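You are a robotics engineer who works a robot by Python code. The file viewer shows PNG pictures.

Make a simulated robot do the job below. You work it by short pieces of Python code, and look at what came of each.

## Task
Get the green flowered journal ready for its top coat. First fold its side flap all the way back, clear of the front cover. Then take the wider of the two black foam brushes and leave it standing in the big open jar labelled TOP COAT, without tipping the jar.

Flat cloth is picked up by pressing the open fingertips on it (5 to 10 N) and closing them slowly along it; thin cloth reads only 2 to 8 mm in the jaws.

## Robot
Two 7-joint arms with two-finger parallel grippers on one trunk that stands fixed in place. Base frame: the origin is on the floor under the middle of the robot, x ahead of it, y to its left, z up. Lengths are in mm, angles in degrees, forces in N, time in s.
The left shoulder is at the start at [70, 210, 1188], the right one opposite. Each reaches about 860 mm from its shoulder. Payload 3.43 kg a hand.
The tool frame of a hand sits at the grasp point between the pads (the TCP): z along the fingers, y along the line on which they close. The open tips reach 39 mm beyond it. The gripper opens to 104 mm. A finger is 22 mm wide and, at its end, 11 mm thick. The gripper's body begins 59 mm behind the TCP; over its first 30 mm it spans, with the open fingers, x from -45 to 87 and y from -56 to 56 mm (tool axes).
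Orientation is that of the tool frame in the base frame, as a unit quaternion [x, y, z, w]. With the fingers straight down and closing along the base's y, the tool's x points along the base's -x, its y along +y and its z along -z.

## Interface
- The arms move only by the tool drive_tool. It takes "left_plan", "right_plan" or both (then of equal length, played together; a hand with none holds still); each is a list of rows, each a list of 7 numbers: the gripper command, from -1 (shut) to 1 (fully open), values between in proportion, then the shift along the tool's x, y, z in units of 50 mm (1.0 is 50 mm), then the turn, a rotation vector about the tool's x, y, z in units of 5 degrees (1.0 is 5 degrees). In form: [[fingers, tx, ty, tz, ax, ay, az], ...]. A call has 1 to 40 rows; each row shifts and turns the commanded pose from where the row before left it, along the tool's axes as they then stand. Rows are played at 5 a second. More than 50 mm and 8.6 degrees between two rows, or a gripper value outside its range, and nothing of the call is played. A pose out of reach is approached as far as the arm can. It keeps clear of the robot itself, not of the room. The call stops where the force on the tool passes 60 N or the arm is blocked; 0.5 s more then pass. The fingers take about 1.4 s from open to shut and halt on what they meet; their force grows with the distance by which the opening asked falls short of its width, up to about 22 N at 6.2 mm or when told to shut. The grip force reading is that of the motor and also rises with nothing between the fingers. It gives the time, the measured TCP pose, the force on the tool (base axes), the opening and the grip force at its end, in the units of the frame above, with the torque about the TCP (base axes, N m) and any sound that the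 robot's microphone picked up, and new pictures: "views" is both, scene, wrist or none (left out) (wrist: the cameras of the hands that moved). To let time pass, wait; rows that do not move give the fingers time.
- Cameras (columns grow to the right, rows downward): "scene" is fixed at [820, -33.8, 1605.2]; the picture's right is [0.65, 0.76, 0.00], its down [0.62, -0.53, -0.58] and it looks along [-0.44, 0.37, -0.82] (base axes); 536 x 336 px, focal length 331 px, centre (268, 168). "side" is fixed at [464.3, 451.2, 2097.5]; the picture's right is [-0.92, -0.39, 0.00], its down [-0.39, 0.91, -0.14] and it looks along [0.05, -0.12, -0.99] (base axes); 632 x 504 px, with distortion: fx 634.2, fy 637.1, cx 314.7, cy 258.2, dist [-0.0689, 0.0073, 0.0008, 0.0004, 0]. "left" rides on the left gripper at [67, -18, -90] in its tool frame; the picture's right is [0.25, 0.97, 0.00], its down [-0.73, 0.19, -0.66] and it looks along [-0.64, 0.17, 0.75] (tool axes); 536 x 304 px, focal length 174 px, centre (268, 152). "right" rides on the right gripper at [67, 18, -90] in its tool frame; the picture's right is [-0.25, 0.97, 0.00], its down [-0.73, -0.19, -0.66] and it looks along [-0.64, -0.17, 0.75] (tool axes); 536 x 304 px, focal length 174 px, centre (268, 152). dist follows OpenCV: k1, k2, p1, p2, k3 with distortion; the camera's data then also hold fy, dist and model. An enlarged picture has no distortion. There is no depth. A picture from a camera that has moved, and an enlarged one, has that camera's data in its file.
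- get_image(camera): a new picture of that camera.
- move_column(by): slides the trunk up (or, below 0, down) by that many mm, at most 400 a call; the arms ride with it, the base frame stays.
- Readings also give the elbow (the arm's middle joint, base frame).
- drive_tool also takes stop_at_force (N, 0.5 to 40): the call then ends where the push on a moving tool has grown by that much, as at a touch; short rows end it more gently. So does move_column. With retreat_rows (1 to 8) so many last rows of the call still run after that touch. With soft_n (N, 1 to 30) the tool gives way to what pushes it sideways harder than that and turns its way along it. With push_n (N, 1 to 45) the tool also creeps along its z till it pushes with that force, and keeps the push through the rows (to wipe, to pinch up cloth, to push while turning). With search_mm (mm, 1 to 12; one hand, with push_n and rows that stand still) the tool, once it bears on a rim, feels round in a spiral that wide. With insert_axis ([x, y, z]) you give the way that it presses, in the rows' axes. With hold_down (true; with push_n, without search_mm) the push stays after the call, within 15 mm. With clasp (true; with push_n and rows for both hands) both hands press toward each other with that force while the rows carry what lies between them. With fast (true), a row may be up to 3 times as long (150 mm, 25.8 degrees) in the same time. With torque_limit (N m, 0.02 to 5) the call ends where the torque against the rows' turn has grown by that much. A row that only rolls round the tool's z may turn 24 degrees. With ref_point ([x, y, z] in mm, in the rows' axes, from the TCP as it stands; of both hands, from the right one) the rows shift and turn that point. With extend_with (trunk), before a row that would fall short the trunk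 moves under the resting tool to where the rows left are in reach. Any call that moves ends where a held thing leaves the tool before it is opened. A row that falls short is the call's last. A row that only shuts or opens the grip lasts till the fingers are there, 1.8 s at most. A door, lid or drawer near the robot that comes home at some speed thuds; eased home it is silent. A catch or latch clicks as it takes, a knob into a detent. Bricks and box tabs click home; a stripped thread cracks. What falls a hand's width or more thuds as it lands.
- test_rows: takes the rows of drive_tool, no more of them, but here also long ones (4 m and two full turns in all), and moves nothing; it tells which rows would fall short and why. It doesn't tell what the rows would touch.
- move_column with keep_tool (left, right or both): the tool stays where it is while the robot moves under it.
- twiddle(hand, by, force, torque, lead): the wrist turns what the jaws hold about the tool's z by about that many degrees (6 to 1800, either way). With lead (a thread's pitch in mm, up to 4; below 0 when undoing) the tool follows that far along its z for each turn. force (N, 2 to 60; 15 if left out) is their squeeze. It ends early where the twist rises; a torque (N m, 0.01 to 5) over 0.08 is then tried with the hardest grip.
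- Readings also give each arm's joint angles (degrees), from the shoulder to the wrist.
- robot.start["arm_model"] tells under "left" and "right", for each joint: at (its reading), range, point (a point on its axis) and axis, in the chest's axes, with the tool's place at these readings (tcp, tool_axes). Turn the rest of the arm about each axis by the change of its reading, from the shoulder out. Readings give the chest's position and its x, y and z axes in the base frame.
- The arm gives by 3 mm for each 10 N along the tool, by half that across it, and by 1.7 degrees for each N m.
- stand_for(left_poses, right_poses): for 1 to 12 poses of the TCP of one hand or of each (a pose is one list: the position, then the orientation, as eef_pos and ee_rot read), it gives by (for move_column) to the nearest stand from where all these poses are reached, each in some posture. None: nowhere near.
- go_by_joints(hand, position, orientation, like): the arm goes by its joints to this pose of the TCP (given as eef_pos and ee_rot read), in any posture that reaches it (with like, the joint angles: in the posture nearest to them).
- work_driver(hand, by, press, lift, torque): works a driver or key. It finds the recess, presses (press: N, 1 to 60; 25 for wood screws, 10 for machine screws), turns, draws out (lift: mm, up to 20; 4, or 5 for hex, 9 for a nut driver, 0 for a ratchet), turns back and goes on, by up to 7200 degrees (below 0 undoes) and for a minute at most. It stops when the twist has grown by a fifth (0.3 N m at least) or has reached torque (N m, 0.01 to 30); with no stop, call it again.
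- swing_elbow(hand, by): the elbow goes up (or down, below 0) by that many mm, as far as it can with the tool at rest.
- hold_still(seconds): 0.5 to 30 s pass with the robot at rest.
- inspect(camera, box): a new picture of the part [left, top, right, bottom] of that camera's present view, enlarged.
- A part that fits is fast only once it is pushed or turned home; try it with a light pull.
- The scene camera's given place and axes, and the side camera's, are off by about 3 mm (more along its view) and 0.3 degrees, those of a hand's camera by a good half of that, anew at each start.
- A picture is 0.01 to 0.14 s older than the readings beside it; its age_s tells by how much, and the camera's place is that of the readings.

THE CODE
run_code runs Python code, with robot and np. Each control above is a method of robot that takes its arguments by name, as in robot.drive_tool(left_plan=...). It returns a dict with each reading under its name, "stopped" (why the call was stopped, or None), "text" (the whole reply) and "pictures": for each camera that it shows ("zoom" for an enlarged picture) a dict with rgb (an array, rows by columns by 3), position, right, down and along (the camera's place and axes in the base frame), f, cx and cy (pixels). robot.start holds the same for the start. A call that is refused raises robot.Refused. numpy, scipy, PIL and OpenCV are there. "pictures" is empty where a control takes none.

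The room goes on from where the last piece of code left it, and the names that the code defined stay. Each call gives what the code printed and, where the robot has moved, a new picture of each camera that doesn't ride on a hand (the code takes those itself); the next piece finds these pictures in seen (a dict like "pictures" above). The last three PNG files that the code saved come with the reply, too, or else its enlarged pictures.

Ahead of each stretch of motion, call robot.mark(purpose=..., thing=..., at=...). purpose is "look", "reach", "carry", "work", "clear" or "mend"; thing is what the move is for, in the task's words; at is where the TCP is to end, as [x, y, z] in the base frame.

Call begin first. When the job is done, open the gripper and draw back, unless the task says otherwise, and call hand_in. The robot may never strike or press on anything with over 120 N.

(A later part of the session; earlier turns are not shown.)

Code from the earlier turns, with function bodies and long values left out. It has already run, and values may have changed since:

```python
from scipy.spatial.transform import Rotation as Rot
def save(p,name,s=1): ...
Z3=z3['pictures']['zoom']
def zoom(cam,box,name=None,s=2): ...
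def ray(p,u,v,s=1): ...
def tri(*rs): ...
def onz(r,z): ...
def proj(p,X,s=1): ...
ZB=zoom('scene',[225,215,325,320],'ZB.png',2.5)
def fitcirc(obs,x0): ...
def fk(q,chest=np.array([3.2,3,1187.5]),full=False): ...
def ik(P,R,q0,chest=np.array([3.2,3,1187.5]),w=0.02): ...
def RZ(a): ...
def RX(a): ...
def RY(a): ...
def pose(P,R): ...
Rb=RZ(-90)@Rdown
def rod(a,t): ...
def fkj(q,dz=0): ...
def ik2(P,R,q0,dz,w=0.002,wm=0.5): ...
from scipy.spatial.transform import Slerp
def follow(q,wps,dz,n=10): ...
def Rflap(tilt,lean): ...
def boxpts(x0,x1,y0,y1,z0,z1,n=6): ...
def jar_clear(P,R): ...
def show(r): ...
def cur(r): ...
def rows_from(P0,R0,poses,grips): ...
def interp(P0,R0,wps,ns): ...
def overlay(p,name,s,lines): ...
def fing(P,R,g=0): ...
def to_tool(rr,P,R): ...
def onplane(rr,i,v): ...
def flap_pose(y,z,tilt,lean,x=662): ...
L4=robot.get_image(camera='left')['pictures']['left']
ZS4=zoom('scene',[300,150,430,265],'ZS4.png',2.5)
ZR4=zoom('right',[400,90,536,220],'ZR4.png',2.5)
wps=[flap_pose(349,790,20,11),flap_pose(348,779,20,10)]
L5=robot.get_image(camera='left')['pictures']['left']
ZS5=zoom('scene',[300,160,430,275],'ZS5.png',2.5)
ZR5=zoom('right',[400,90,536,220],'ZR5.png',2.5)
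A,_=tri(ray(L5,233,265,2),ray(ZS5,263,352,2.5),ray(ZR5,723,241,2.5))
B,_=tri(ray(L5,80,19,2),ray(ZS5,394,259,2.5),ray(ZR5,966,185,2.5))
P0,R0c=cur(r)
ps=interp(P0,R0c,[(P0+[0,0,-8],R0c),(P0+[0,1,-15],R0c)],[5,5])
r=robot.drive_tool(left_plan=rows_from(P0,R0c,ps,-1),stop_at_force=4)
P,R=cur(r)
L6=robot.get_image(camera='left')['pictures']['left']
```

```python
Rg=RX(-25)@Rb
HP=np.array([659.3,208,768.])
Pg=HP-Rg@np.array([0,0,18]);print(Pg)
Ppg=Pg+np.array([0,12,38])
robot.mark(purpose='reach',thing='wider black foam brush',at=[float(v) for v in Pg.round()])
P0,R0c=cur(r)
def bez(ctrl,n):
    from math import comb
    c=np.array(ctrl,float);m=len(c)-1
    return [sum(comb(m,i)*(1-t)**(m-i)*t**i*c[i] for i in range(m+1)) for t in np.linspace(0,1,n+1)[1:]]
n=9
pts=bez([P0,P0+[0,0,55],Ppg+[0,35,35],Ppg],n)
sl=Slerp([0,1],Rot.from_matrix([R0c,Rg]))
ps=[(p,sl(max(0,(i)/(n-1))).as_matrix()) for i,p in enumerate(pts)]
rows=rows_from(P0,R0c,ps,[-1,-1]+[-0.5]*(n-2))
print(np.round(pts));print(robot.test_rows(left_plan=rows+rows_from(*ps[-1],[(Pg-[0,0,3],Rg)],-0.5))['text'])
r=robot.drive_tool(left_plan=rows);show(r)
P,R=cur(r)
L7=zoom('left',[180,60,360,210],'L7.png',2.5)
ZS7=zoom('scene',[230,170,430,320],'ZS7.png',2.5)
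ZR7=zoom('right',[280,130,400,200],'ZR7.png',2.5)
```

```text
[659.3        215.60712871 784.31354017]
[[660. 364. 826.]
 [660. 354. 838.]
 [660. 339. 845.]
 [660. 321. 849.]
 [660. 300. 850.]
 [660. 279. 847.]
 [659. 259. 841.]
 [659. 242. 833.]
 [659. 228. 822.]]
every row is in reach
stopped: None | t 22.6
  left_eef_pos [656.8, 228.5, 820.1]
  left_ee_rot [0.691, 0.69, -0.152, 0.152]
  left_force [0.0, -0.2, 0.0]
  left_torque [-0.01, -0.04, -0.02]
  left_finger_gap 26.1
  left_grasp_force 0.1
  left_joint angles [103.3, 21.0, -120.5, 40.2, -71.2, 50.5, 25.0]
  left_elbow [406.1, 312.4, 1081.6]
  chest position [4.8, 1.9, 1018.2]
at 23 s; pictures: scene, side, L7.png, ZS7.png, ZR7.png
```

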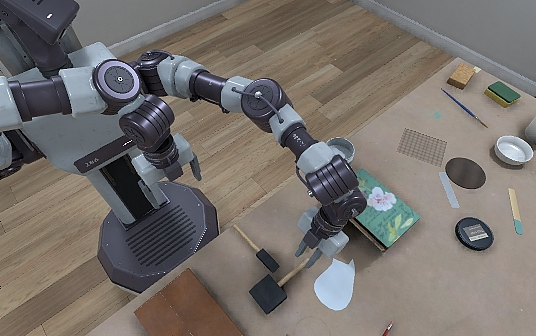

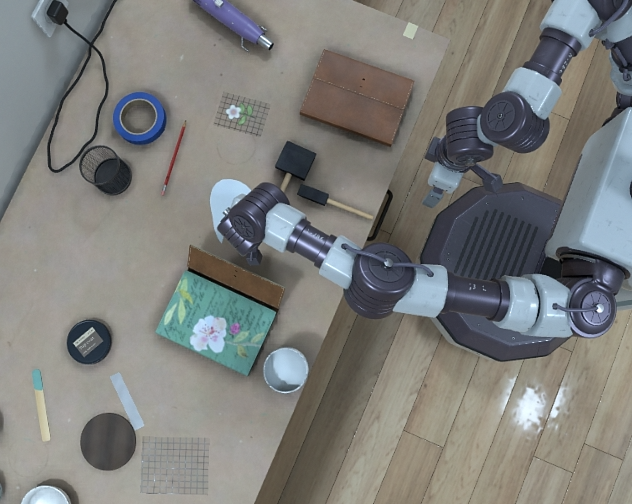

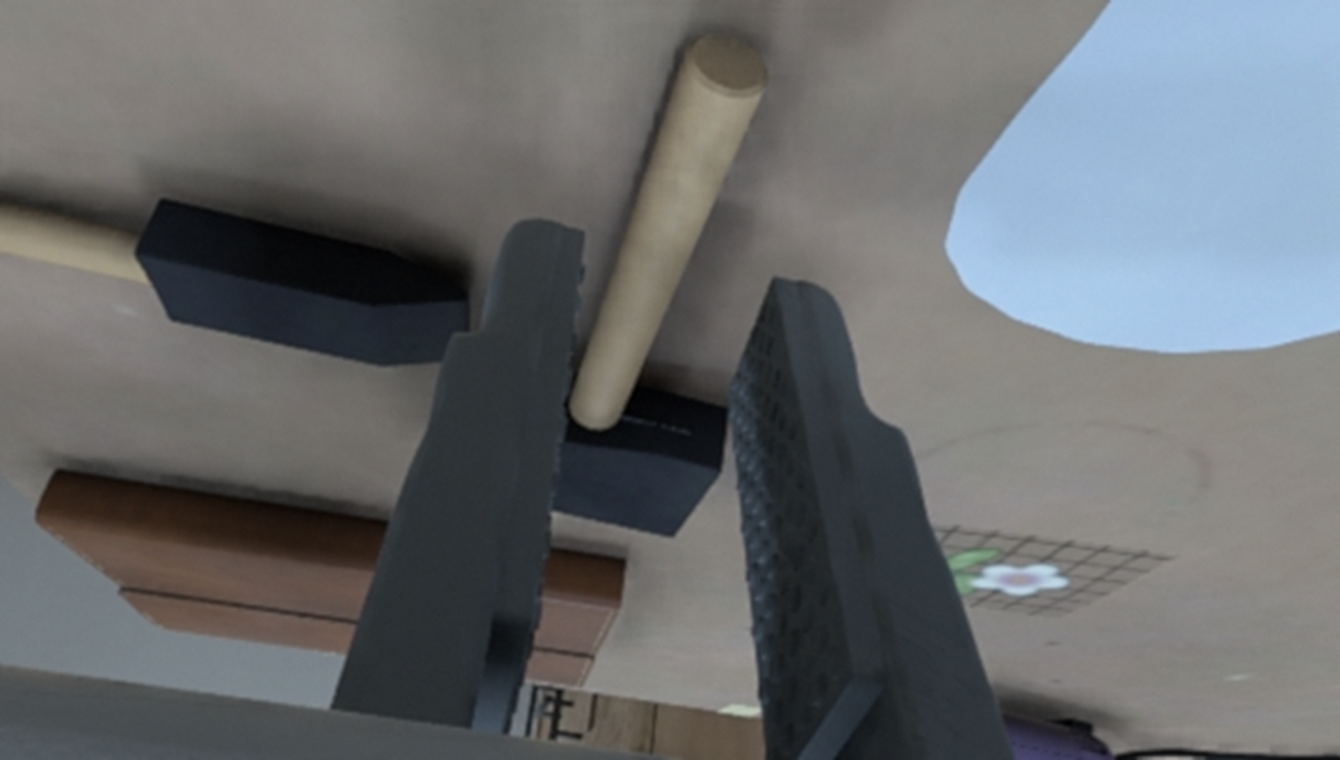

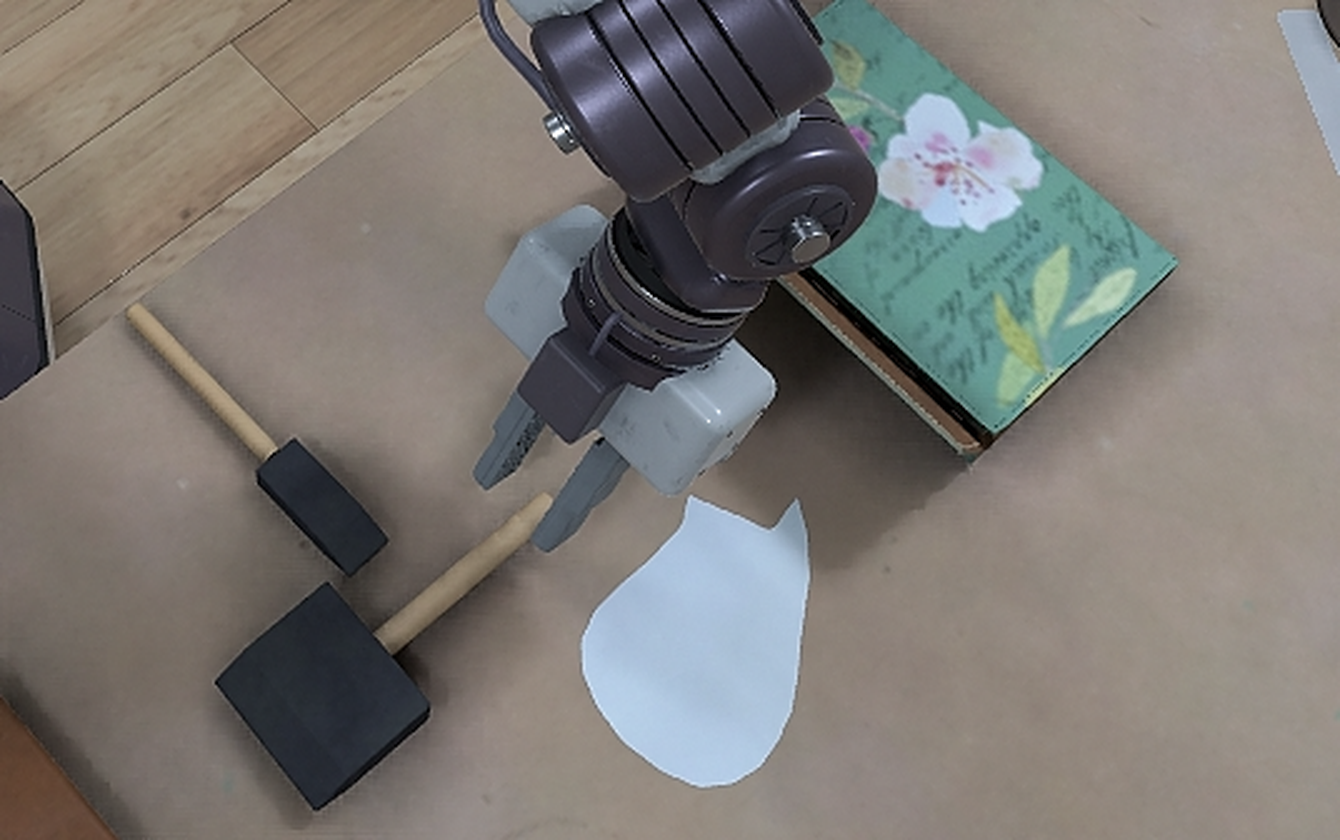

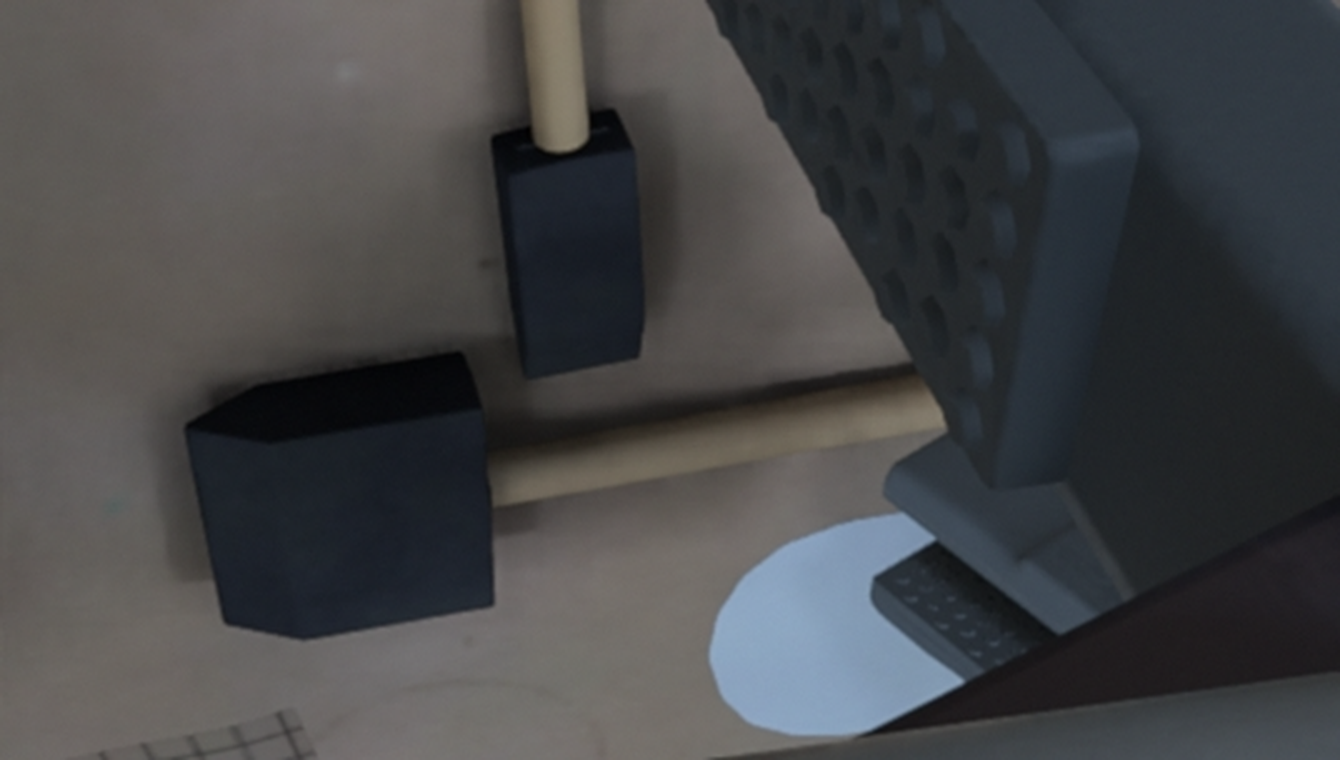

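```python
def flap_tip(ang,far=True):
    h=np.array([773,404.5,784]) if far else np.array([563,406.5,783.])
    return h+71.5*np.array([0,np.cos(np.radians(ang)),np.sin(np.radians(ang))])
S8=robot.inspect(camera='side',box=[150,215,320,350]);print(S8['text'],S8.get('time_s'));S8=S8['pictures']['zoom']
overlay(S8,'S8.png',2,[('red',[flap_tip(a),flap_tip(a)+[10,0,0]]) for a in range(90,181,10)])
ZS8=zoom('scene',[340,200,430,275]);overlay(ZS8,'ZS8.png',2,[('red',[flap_tip(a),flap_tip(a)+[10,0,0]]) for a in range(90,181,10)])
ZR8=zoom('right',[400,90,536,220]);overlay(ZR8,'ZR8.png',2.5,[('red',[flap_tip(a,0),flap_tip(a,0)-[10,0,0]]) for a in range(90,181,10)])
```

```text
3.70 times; it has an f, cx and cy of its own None
at 23 s; pictures: S8.png, ZS8.png, ZR8.png
```

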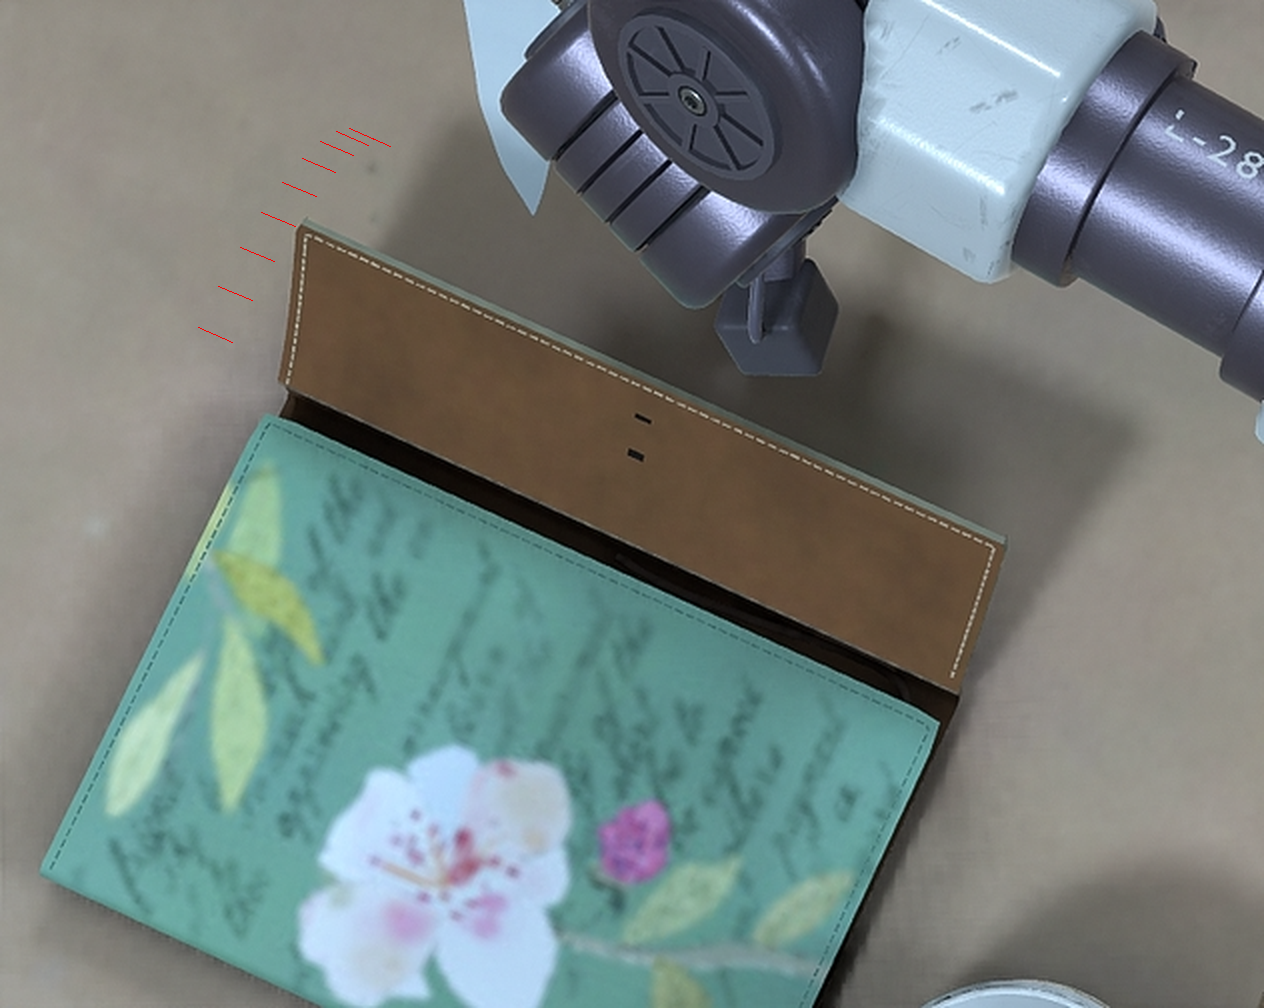

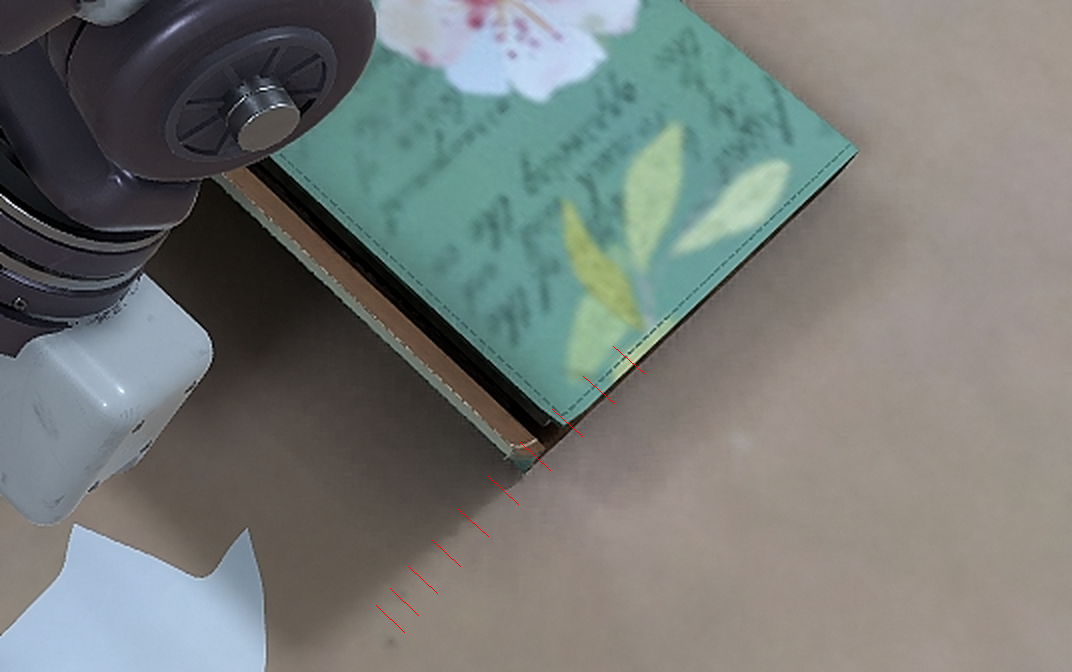

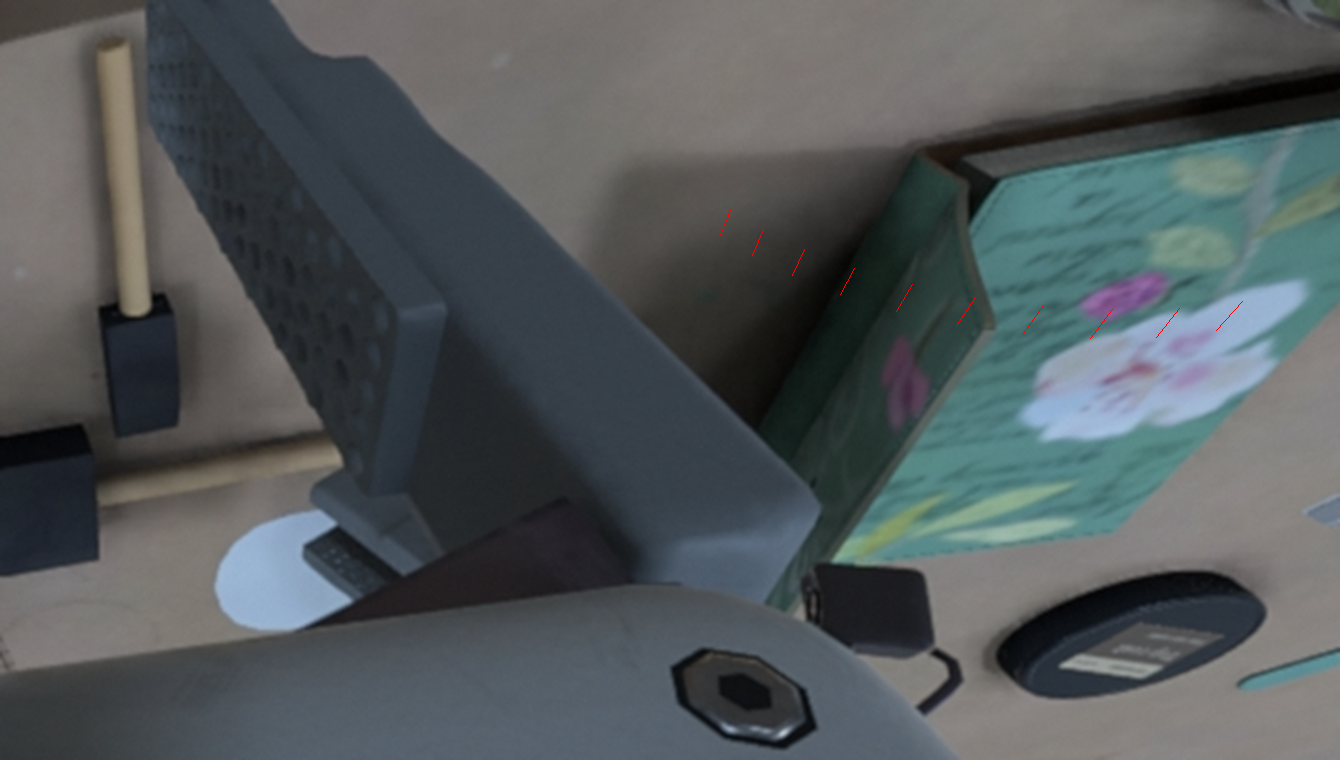

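```python
P,R=cur(r)
print('tips at gap 26:',onplane(to_tool(ray(L7,584,231,2.5),P,R),0,11),onplane(to_tool(ray(L7,775,278,2.5),P,R),0,11))
print('handle end',tri(ray(L7,728,64,2.5),ray(Z3,66,416),ray(ZB,943,355,2.5)),tri(ray(L7,728,64,2.5),ray(L5,473,325,2)))
print('handle root',tri(ray(L7,596,408,2.5),ray(Z3,155,221),ray(ZB,703,563,2.5),ray(ZR7,490,478,2.5)))
print('white spot',tri(ray(L7,127,310,2.5),ray(ZR7,346,71,2.5),ray(ZS7,183,484,2.5)))
print('small corner',tri(ray(L7,135,254,2.5),ray(ZR7,634,150,2.5)),tri(ray(L7,161,198,2.5),ray(ZR7,614,110,2.5)))
print('flap tip',tri(ray(S8,298,229,2),ray(ZS8,515,455,2)),tri(ray(S8,1003,544,2),ray(ZR8,995,327,2.5)))
TZ=23
def fp2(y,z,tilt,lean,x=655):
    R=Rflap(tilt,lean);return np.array([x,y,z])-R@np.array([-11,-19,TZ]),R
for lean in [6,10,14]:
    w=[fp2(330,872,20,lean),fp2(380,866,15,lean),fp2(388,812,12,lean),fp2(374,788,10,lean)]
    print(lean,robot.test_rows(left_plan=rows_from(P,R,interp(P,R,w,[4,2,2,2]),-0.5))['text'],[jar_clear(*x) for x in w])
```

```text
tips at gap 26: [ 11.  -13.4  19.7] [11.  14.  19.4]
handle end (array([659.3, 241.7, 771.4]), [1.3, 1.2, 1.5]) (array([659.4, 236.4, 766.6]), [0.2, 0.2])
handle root (array([658. , 136.9, 771.4]), [2.6, 2.1, 2.7, 3.6])
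white spot (array([539.9, 115.9, 761.7]), [1.0, 2.5, 2.7])
small corner (array([560.1, 164.2, 775.8]), [0.2, 0.2]) (array([560.8, 164.5, 761.9]), [0.1, 0.1])
flap tip (array([773.8, 368.6, 839. ]), [0.0, 0.0]) (array([564.6, 370.9, 838.5]), [1.4, 1.4])
6 left hand would fall short: row 4, 5, 6 (row 4: joint 3 at its end (1 is at the shoulder); short by 14.0 mm and 1.0 degrees; another posture of the arm reaches the last pose; with extend_with the robot looks for a place from which the rows are in reach) [(np.float64(107.0), np.float64(911.0)), (np.float64(97.0), np.float64(916.0)), (np.float64(71.0), np.float64(868.0)), (np.float64(64.0), np.float64(847.0))]
10 left hand would fall short: row 6 (row 6: joint 3 at its end (1 is at the shoulder); short by 7.0 mm and 1.0 degrees; another posture of the arm reaches the last pose; with extend_with the robot looks for a place from which the rows are in reach) [(np.float64(102.0), np.float64(908.0)), (np.float64(91.0), np.float64(912.0)), (np.float64(65.0), np.float64(864.0)), (np.float64(56.0), np.float64(844.0))]
14 every row is in reach [(np.float64(97.0), np.float64(905.0)), (np.float64(86.0), np.float64(909.0)), (np.float64(57.0), np.float64(861.0)), (np.float64(48.0), np.float64(841.0))]
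at 23 s; pictures: scene, side
```

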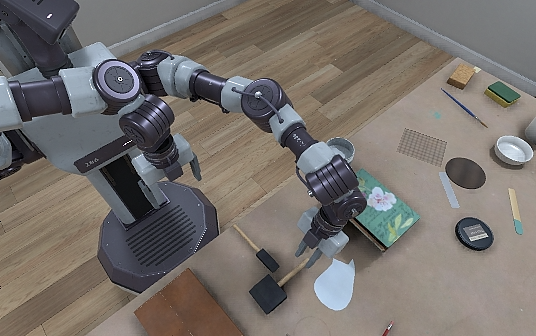

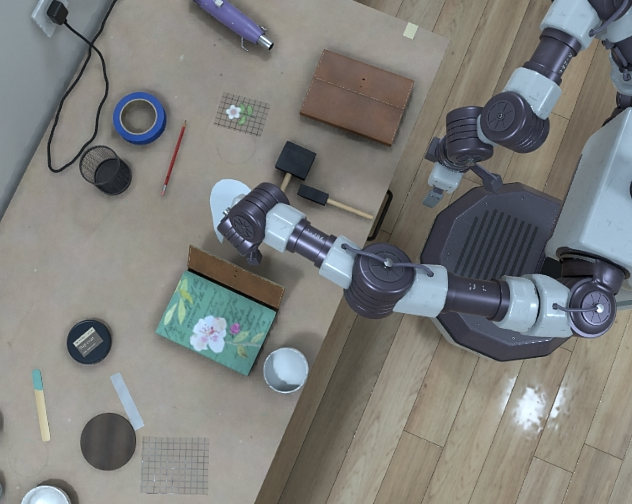

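```python
def fp2(y,z,tilt,lean=14,x=650):
    R=Rflap(tilt,lean);return np.array([x,y,z])-R@np.array([-11,-19,TZ]),R
P0,R0c=cur(r)
Pe,Re=fp2(387,828,12)
n=12
pts=bez([P0,P0+[0,5,85],Pe+[0,-25,70],Pe+[0,0,45],Pe],n)
sl=Slerp([0,1],Rot.from_matrix([R0c,Re]))
ps=[(p,sl((i+1)/n).as_matrix()) for i,p in enumerate(pts)]
for p,R_ in ps: print((p+R_@[-11,-24,TZ]).round(),(p+R_@[11,-24,TZ]).round(),(p+R_@[87,-35,-72]).round())
wps=[fp2(384,816,12),fp2(378,806,11),fp2(373,797,10),fp2(371,791,10)]
t=robot.test_rows(left_plan=rows_from(P0,R0c,ps+wps,-0.5));print(t['text'])
if 'every row' in t['text']:
    robot.mark(purpose='mend',thing='side flap of the green flowered journal',at=[float(v) for v in fp2(371,788,10)[0].round()])
    r=robot.drive_tool(left_plan=rows_from(P0,R0c,ps,-0.5));show(r)
    if r['stopped'] is None:
        P0,R0c=cur(r)
        r=robot.drive_tool(left_plan=rows_from(P0,R0c,interp(P0,R0c,wps,[1,1,1,2]),-0.5),stop_at_force=8);show(r)
ZS9=zoom('scene',[300,160,430,275],'ZS9.png',2.5)
def flapview(name='ZR.png'):
    z=zoom('right',[400,90,536,220]);overlay(z,name,2.5,[('red',[flap_tip(a,0),flap_tip(a,0)-[10,0,0]]) for a in range(90,181,10)]);return z
ZR9=flapview()
```

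```text
[633. 216. 829.] [634. 236. 820.] [621. 344. 876.]
[634. 231. 848.] [635. 252. 840.] [620. 358. 897.]
[636. 252. 862.] [636. 272. 854.] [620. 378. 914.]
[637. 275. 872.] [637. 296. 865.] [619. 400. 926.]
[639. 299. 878.] [639. 320. 871.] [619. 423. 933.]
[640. 322. 880.] [640. 343. 873.] [618. 445. 937.]
[641. 342. 878.] [641. 363. 871.] [617. 464. 937.]
[642. 359. 873.] [642. 380. 867.] [617. 479. 934.]
[643. 372. 865.] [643. 393. 859.] [616. 491. 927.]
[644. 380. 854.] [644. 402. 849.] [614. 498. 919.]
[645. 385. 842.] [645. 407. 837.] [613. 501. 907.]
[645. 387. 827.] [645. 408. 822.] [611. 501. 894.]
every row is in reach
stopped: None | t 25.5
  left_eef_pos [661.6, 401.5, 851.1]
  left_ee_rot [0.689, 0.707, 0.008, 0.158]
  left_force [-0.5, -0.1, 0.3]
  left_torque [0.0, -0.03, 0.03]
  left_finger_gap 26.1
  left_grasp_force 0.1
  left_joint angles [111.1, 35.8, -126.9, 46.0, -65.6, 37.8, 18.1]
  left_elbow [359.0, 397.6, 1108.0]
  chest position [4.6, 2.4, 1018.6]
stopped: None | t 28.3
  left_eef_pos [664.4, 387.2, 816.6]
  left_ee_rot [0.69, 0.707, 0.027, 0.15]
  left_force [-0.4, 0.5, 1.6]
  left_torque [0.02, 0.04, -0.05]
  left_finger_gap 26.1
  left_grasp_force 0.0
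  left_joint angles [107.8, 38.1, -121.8, 53.8, -62.8, 28.0, 23.1]
  left_elbow [359.1, 408.0, 1092.3]
  chest position [4.4, 2.4, 1018.6]
at 28 s; pictures: scene, side, ZS9.png, ZR.png
```

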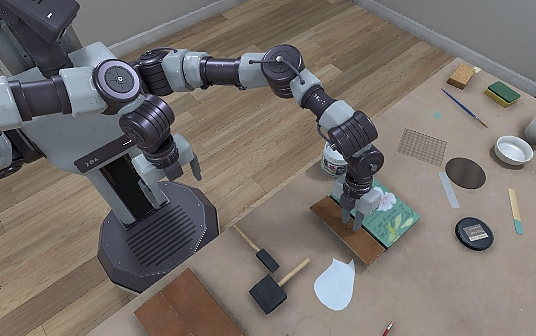

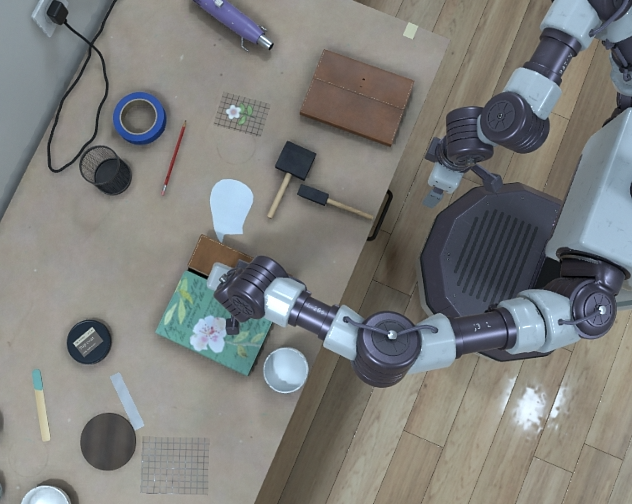

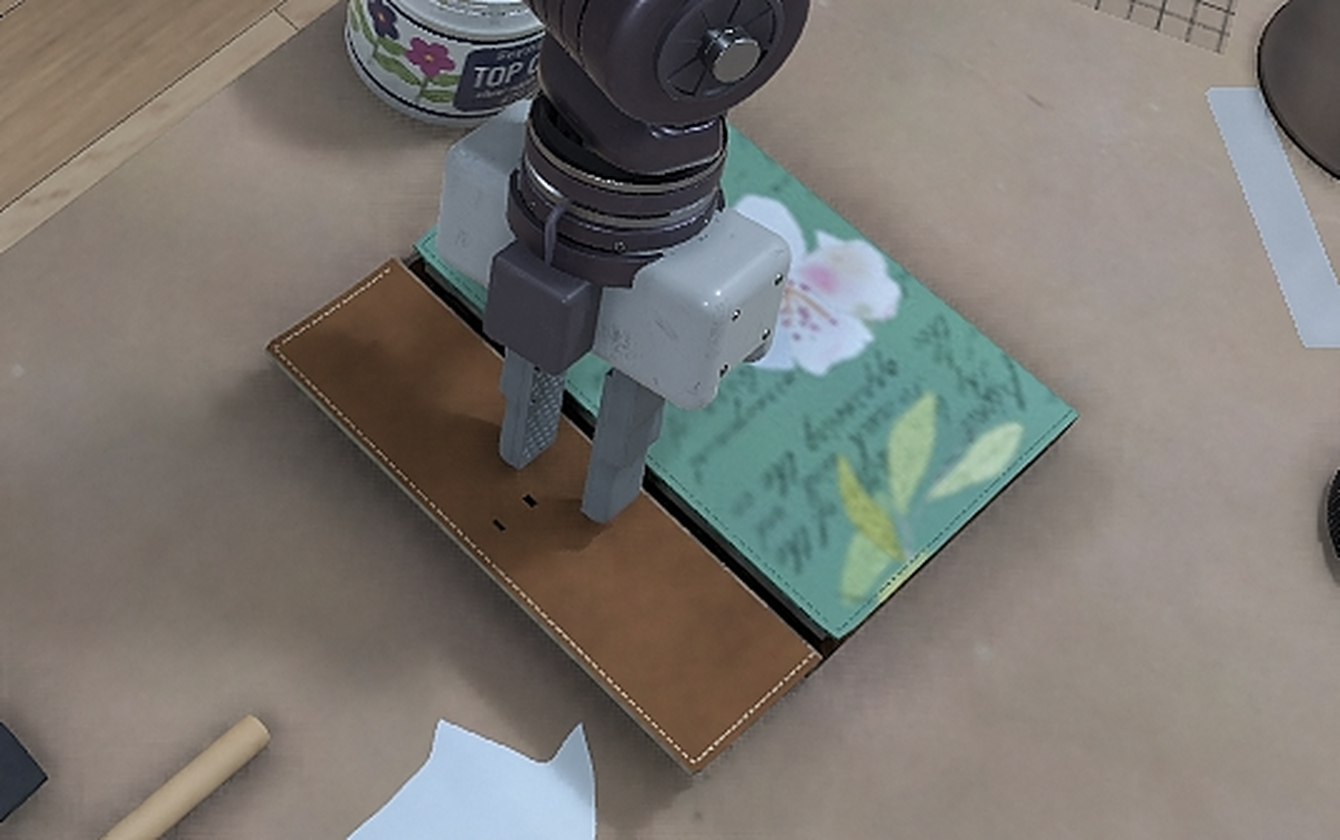

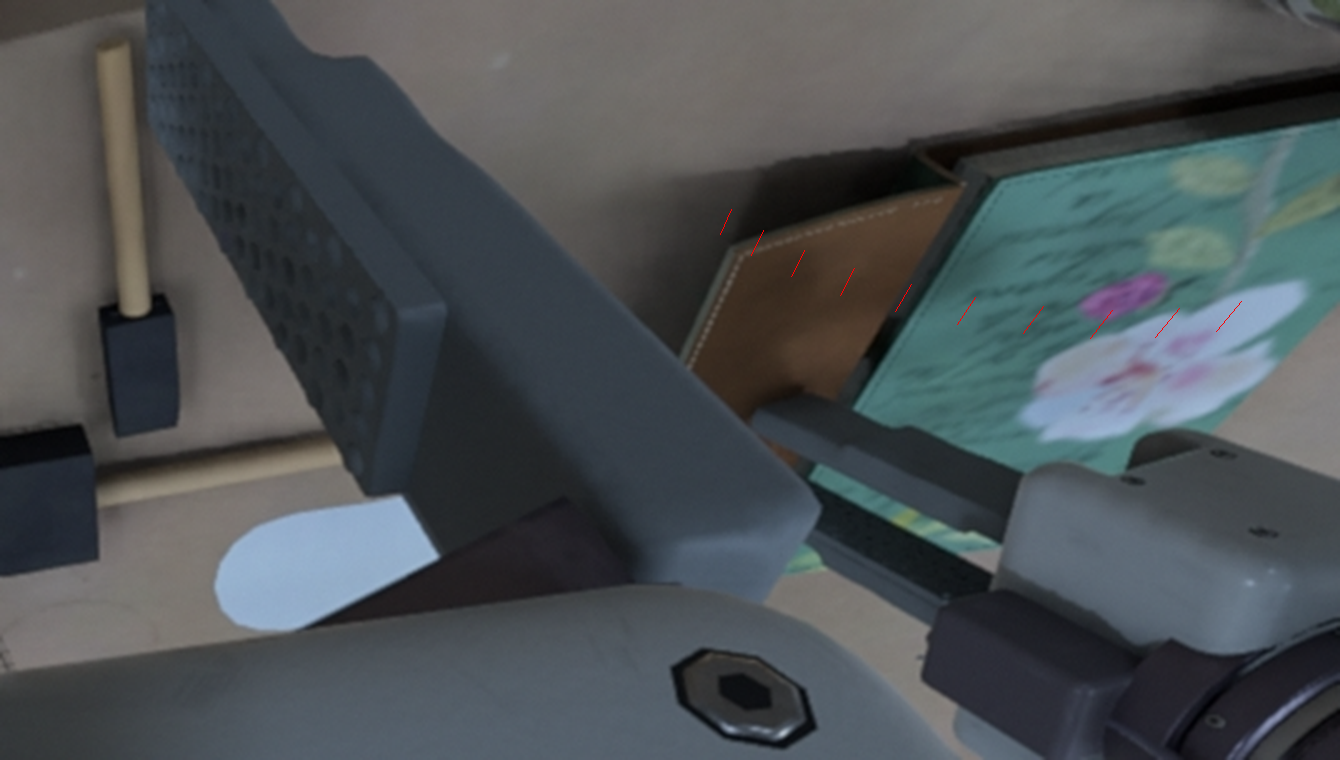

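```python
for s in [1.5,1.5,2,3]:
    r=robot.hold_still(seconds=s);print(r['time_s'],r['left_force'],r['left_torque'],r['left_eef_pos'],r['right_force'])
print(r['text'])
```

```text
29.8 [-0.9, 0.1, 0.6] [-0.02, 0.01, 0.0] [664.5, 387.2, 816.5] [0.3, -0.3, 0.7]
31.3 [-1.0, 0.6, 0.2] [0.03, 0.01, -0.04] [664.5, 387.2, 816.5] [-0.1, 1.0, 0.8]
33.3 [-0.7, 0.3, 0.8] [-0.01, 0.0, 0.01] [664.5, 387.2, 816.5] [-0.1, 0.1, -0.2]
36.3 [-0.2, 0.3, 0.6] [0.0, 0.01, 0.01] [664.5, 387.2, 816.5] [0.0, -0.5, -0.5]
time_s: 36.3
left_eef_pos: [664.5, 387.2, 816.5]
left_ee_rot: [0.69, 0.707, 0.027, 0.15]
left_force: [-0.2, 0.3, 0.6]
left_mean force: [-0.23, 0.1, 0.9]
left_torque: [0.0, 0.01, 0.01]
left_finger_gap: 26.1
left_grasp_force: 0.0
left_joint angles: [107.8, 38.1, -121.7, 53.8, -62.8, 28.0, 23.1]
left_elbow: [353.3, 409.5, 1090.8]
right_eef_pos: [371.0, 66.1, 973.1]
right_ee_rot: [-0.001, 1.0, 0.0, -0.001]
right_force: [0.0, -0.5, -0.5]
right_mean force: [0.03, -0.18, -0.15]
right_torque: [0.01, 0.0, 0.01]
right_finger_gap: 104.0
right_grasp_force: 0.1
right_joint angles: [141.8, -1.3, -104.9, 105.7, -57.4, 45.0, -156.5]
right_elbow: [296.2, -171.2, 1292.9]
trunk travel left (down, up): [-512.0, 428.0]
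chest position: [4.5, 2.4, 1018.6]
chest axes: [[1.0, 0.0, -0.004], [0.0, 1.0, -0.0018], [0.004, 0.0018, 1.0]]
at 36 s; pictures: scene, side
```

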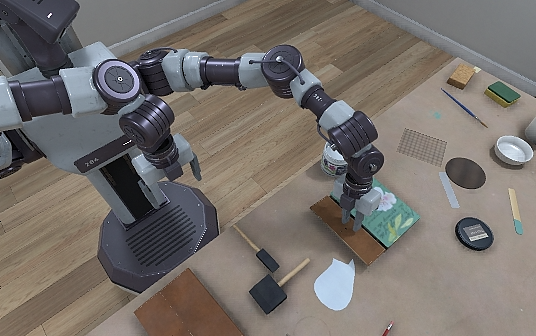

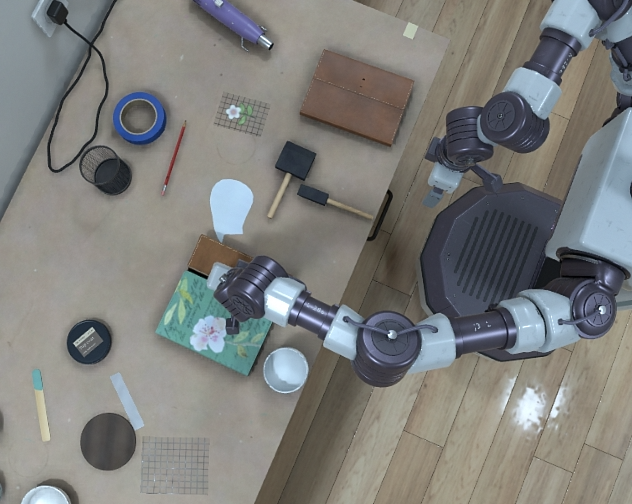

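```python
r=robot.drive_tool(left_plan=[[-0.5,0,0,0,0,0,0]]*25,push_n=8);show(r);print(r.get('left_mean force'));print(r['text'].split('\n')[-1])
ZS10=zoom('scene',[300,160,430,275],'ZS10.png',2.5)
ZR10=flapview()
```

```text
stopped: None | t 41.5
  left_eef_pos [665.5, 385.7, 814.3]
  left_ee_rot [0.689, 0.709, 0.029, 0.145]
  left_force [-2.9, 2.0, 5.9]
  left_torque [0.14, 0.17, -0.06]
  left_finger_gap 25.4
  left_grasp_force 0.0
  left_joint angles [107.3, 37.2, -122.0, 52.4, -63.1, 28.4, 22.8]
  left_elbow [361.8, 405.4, 1091.3]
  chest position [3.5, 1.6, 1017.1]
[-2.38, 1.9, 6.57]
chest axes: [[1.0, 0.0, -0.003], [-0.0001, 1.0, -0.0018], [0.003, 0.0018, 1.0]]
at 42 s; pictures: scene, side, ZS10.png, ZR.png
```

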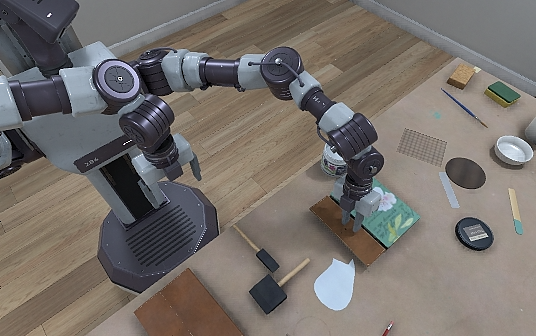

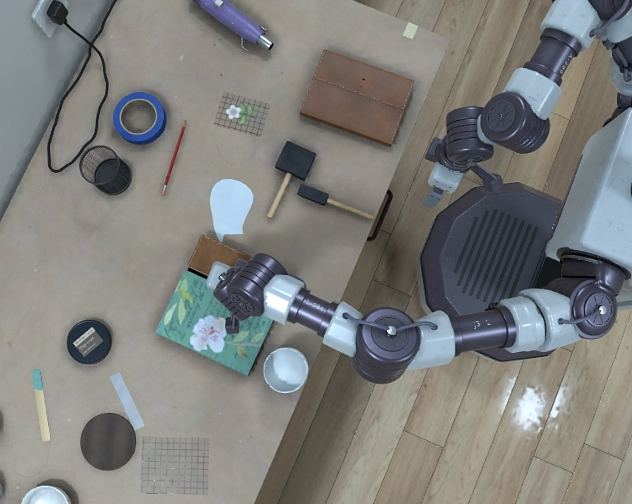

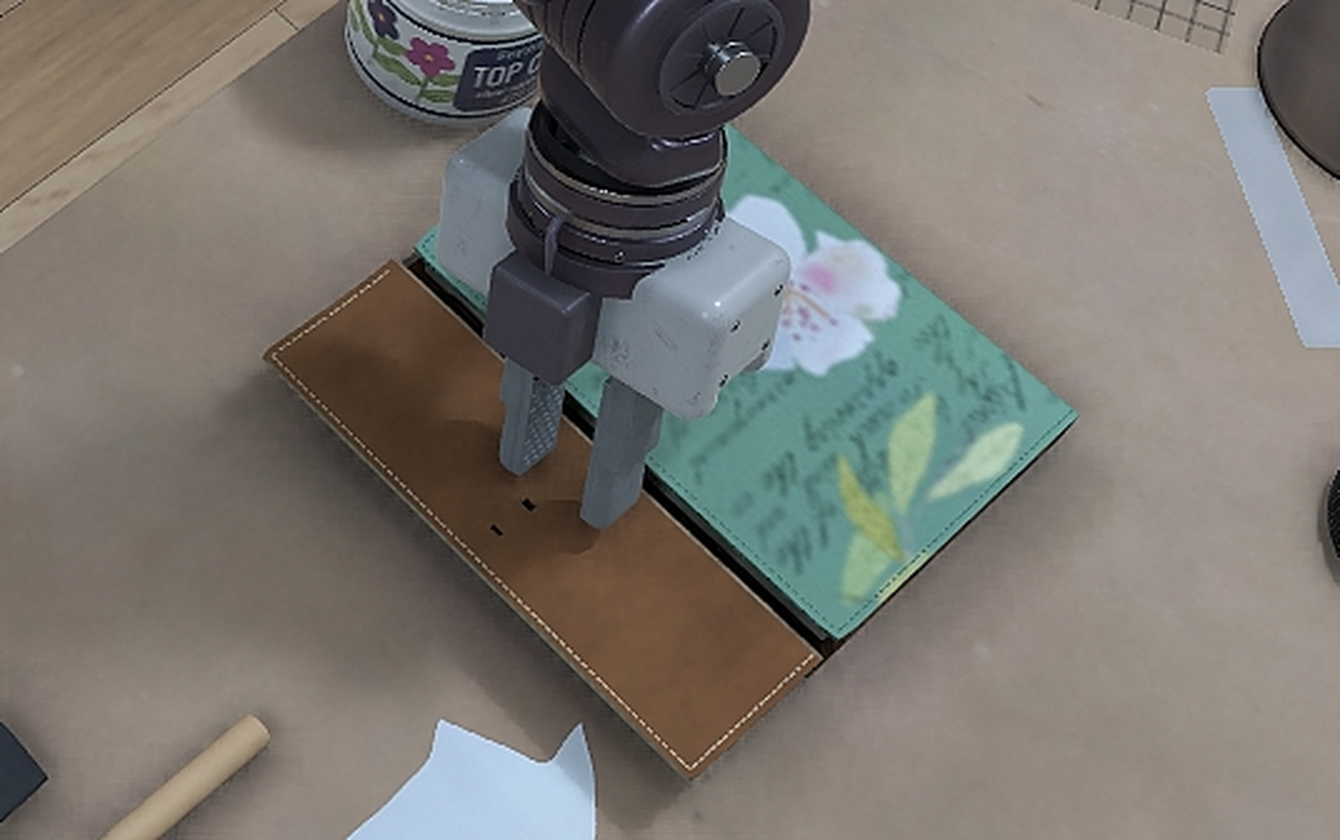

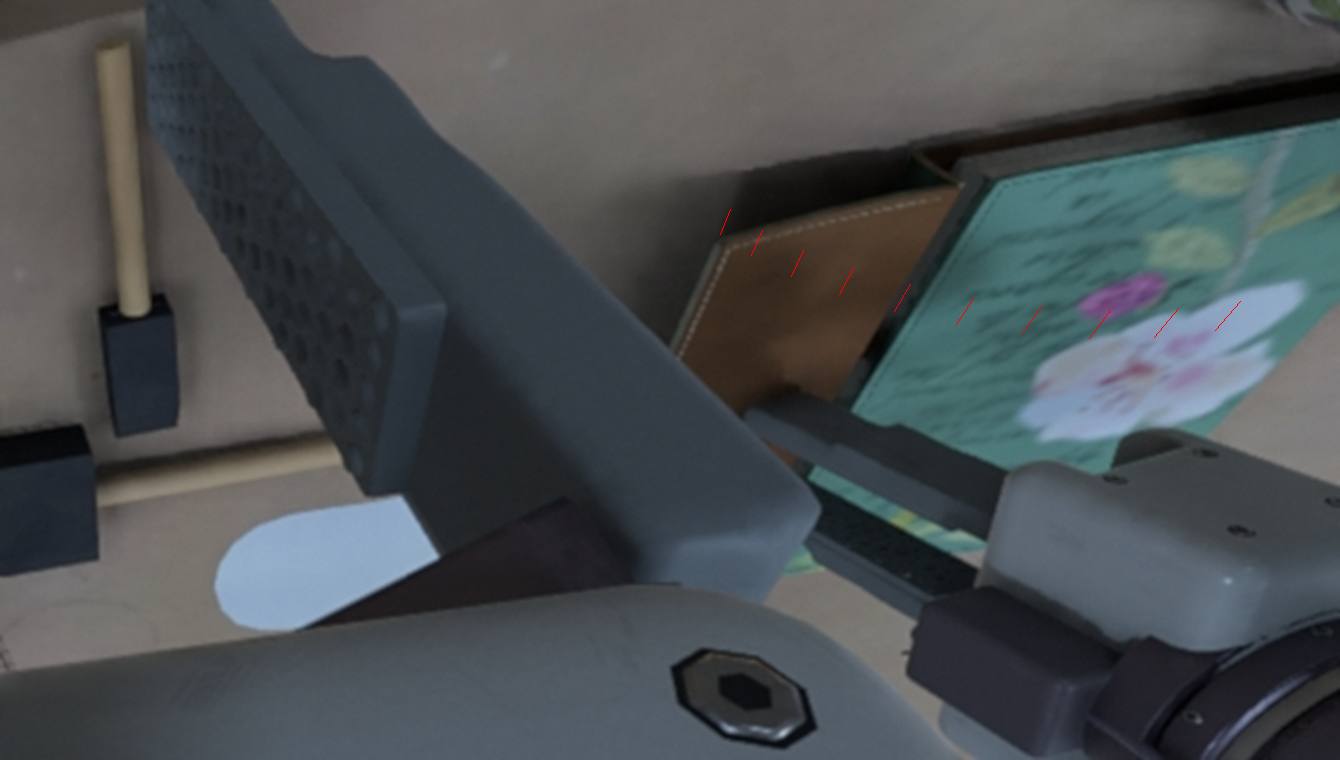

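```python
r=robot.hold_still(seconds=8);print(r['left_mean force'])
robot.mark(purpose='clear',thing='side flap of the green flowered journal',at=[float(v) for v in fp2(385,850,12)[0].round()])
P0,R0c=cur(r)
ps=interp(P0,R0c,[fp2(372,796,10),fp2(376,804,10.5)],[4,4])
r=robot.drive_tool(left_plan=rows_from(P0,R0c,ps,-0.5));show(r)
P,R=cur(r);C=P+R@[-11,-19,TZ];print(C,np.degrees(np.arctan2(C[2]-783.3,C[1]-405.7)))
ZS11=zoom('scene',[300,160,430,275],'ZS11.png',2.5)
ZR11=flapview()
```

```text
[-1.75, 2.33, 6.61]
stopped: None | t 51.6
  left_eef_pos [661.9, 392.7, 824.4]
  left_ee_rot [0.693, 0.705, 0.021, 0.152]
  left_force [0.4, -0.3, -0.4]
  left_torque [-0.01, 0.0, -0.02]
  left_finger_gap 25.8
  left_grasp_force 0.1
  left_joint angles [108.5, 37.9, -122.4, 51.8, -64.0, 30.3, 21.0]
  left_elbow [354.4, 408.0, 1098.8]
  chest position [4.1, 0.8, 1018.1]
[649.00043175 376.98045331 799.95624843] 149.88789203611893
at 52 s; pictures: scene, side, ZS11.png, ZR.png
```

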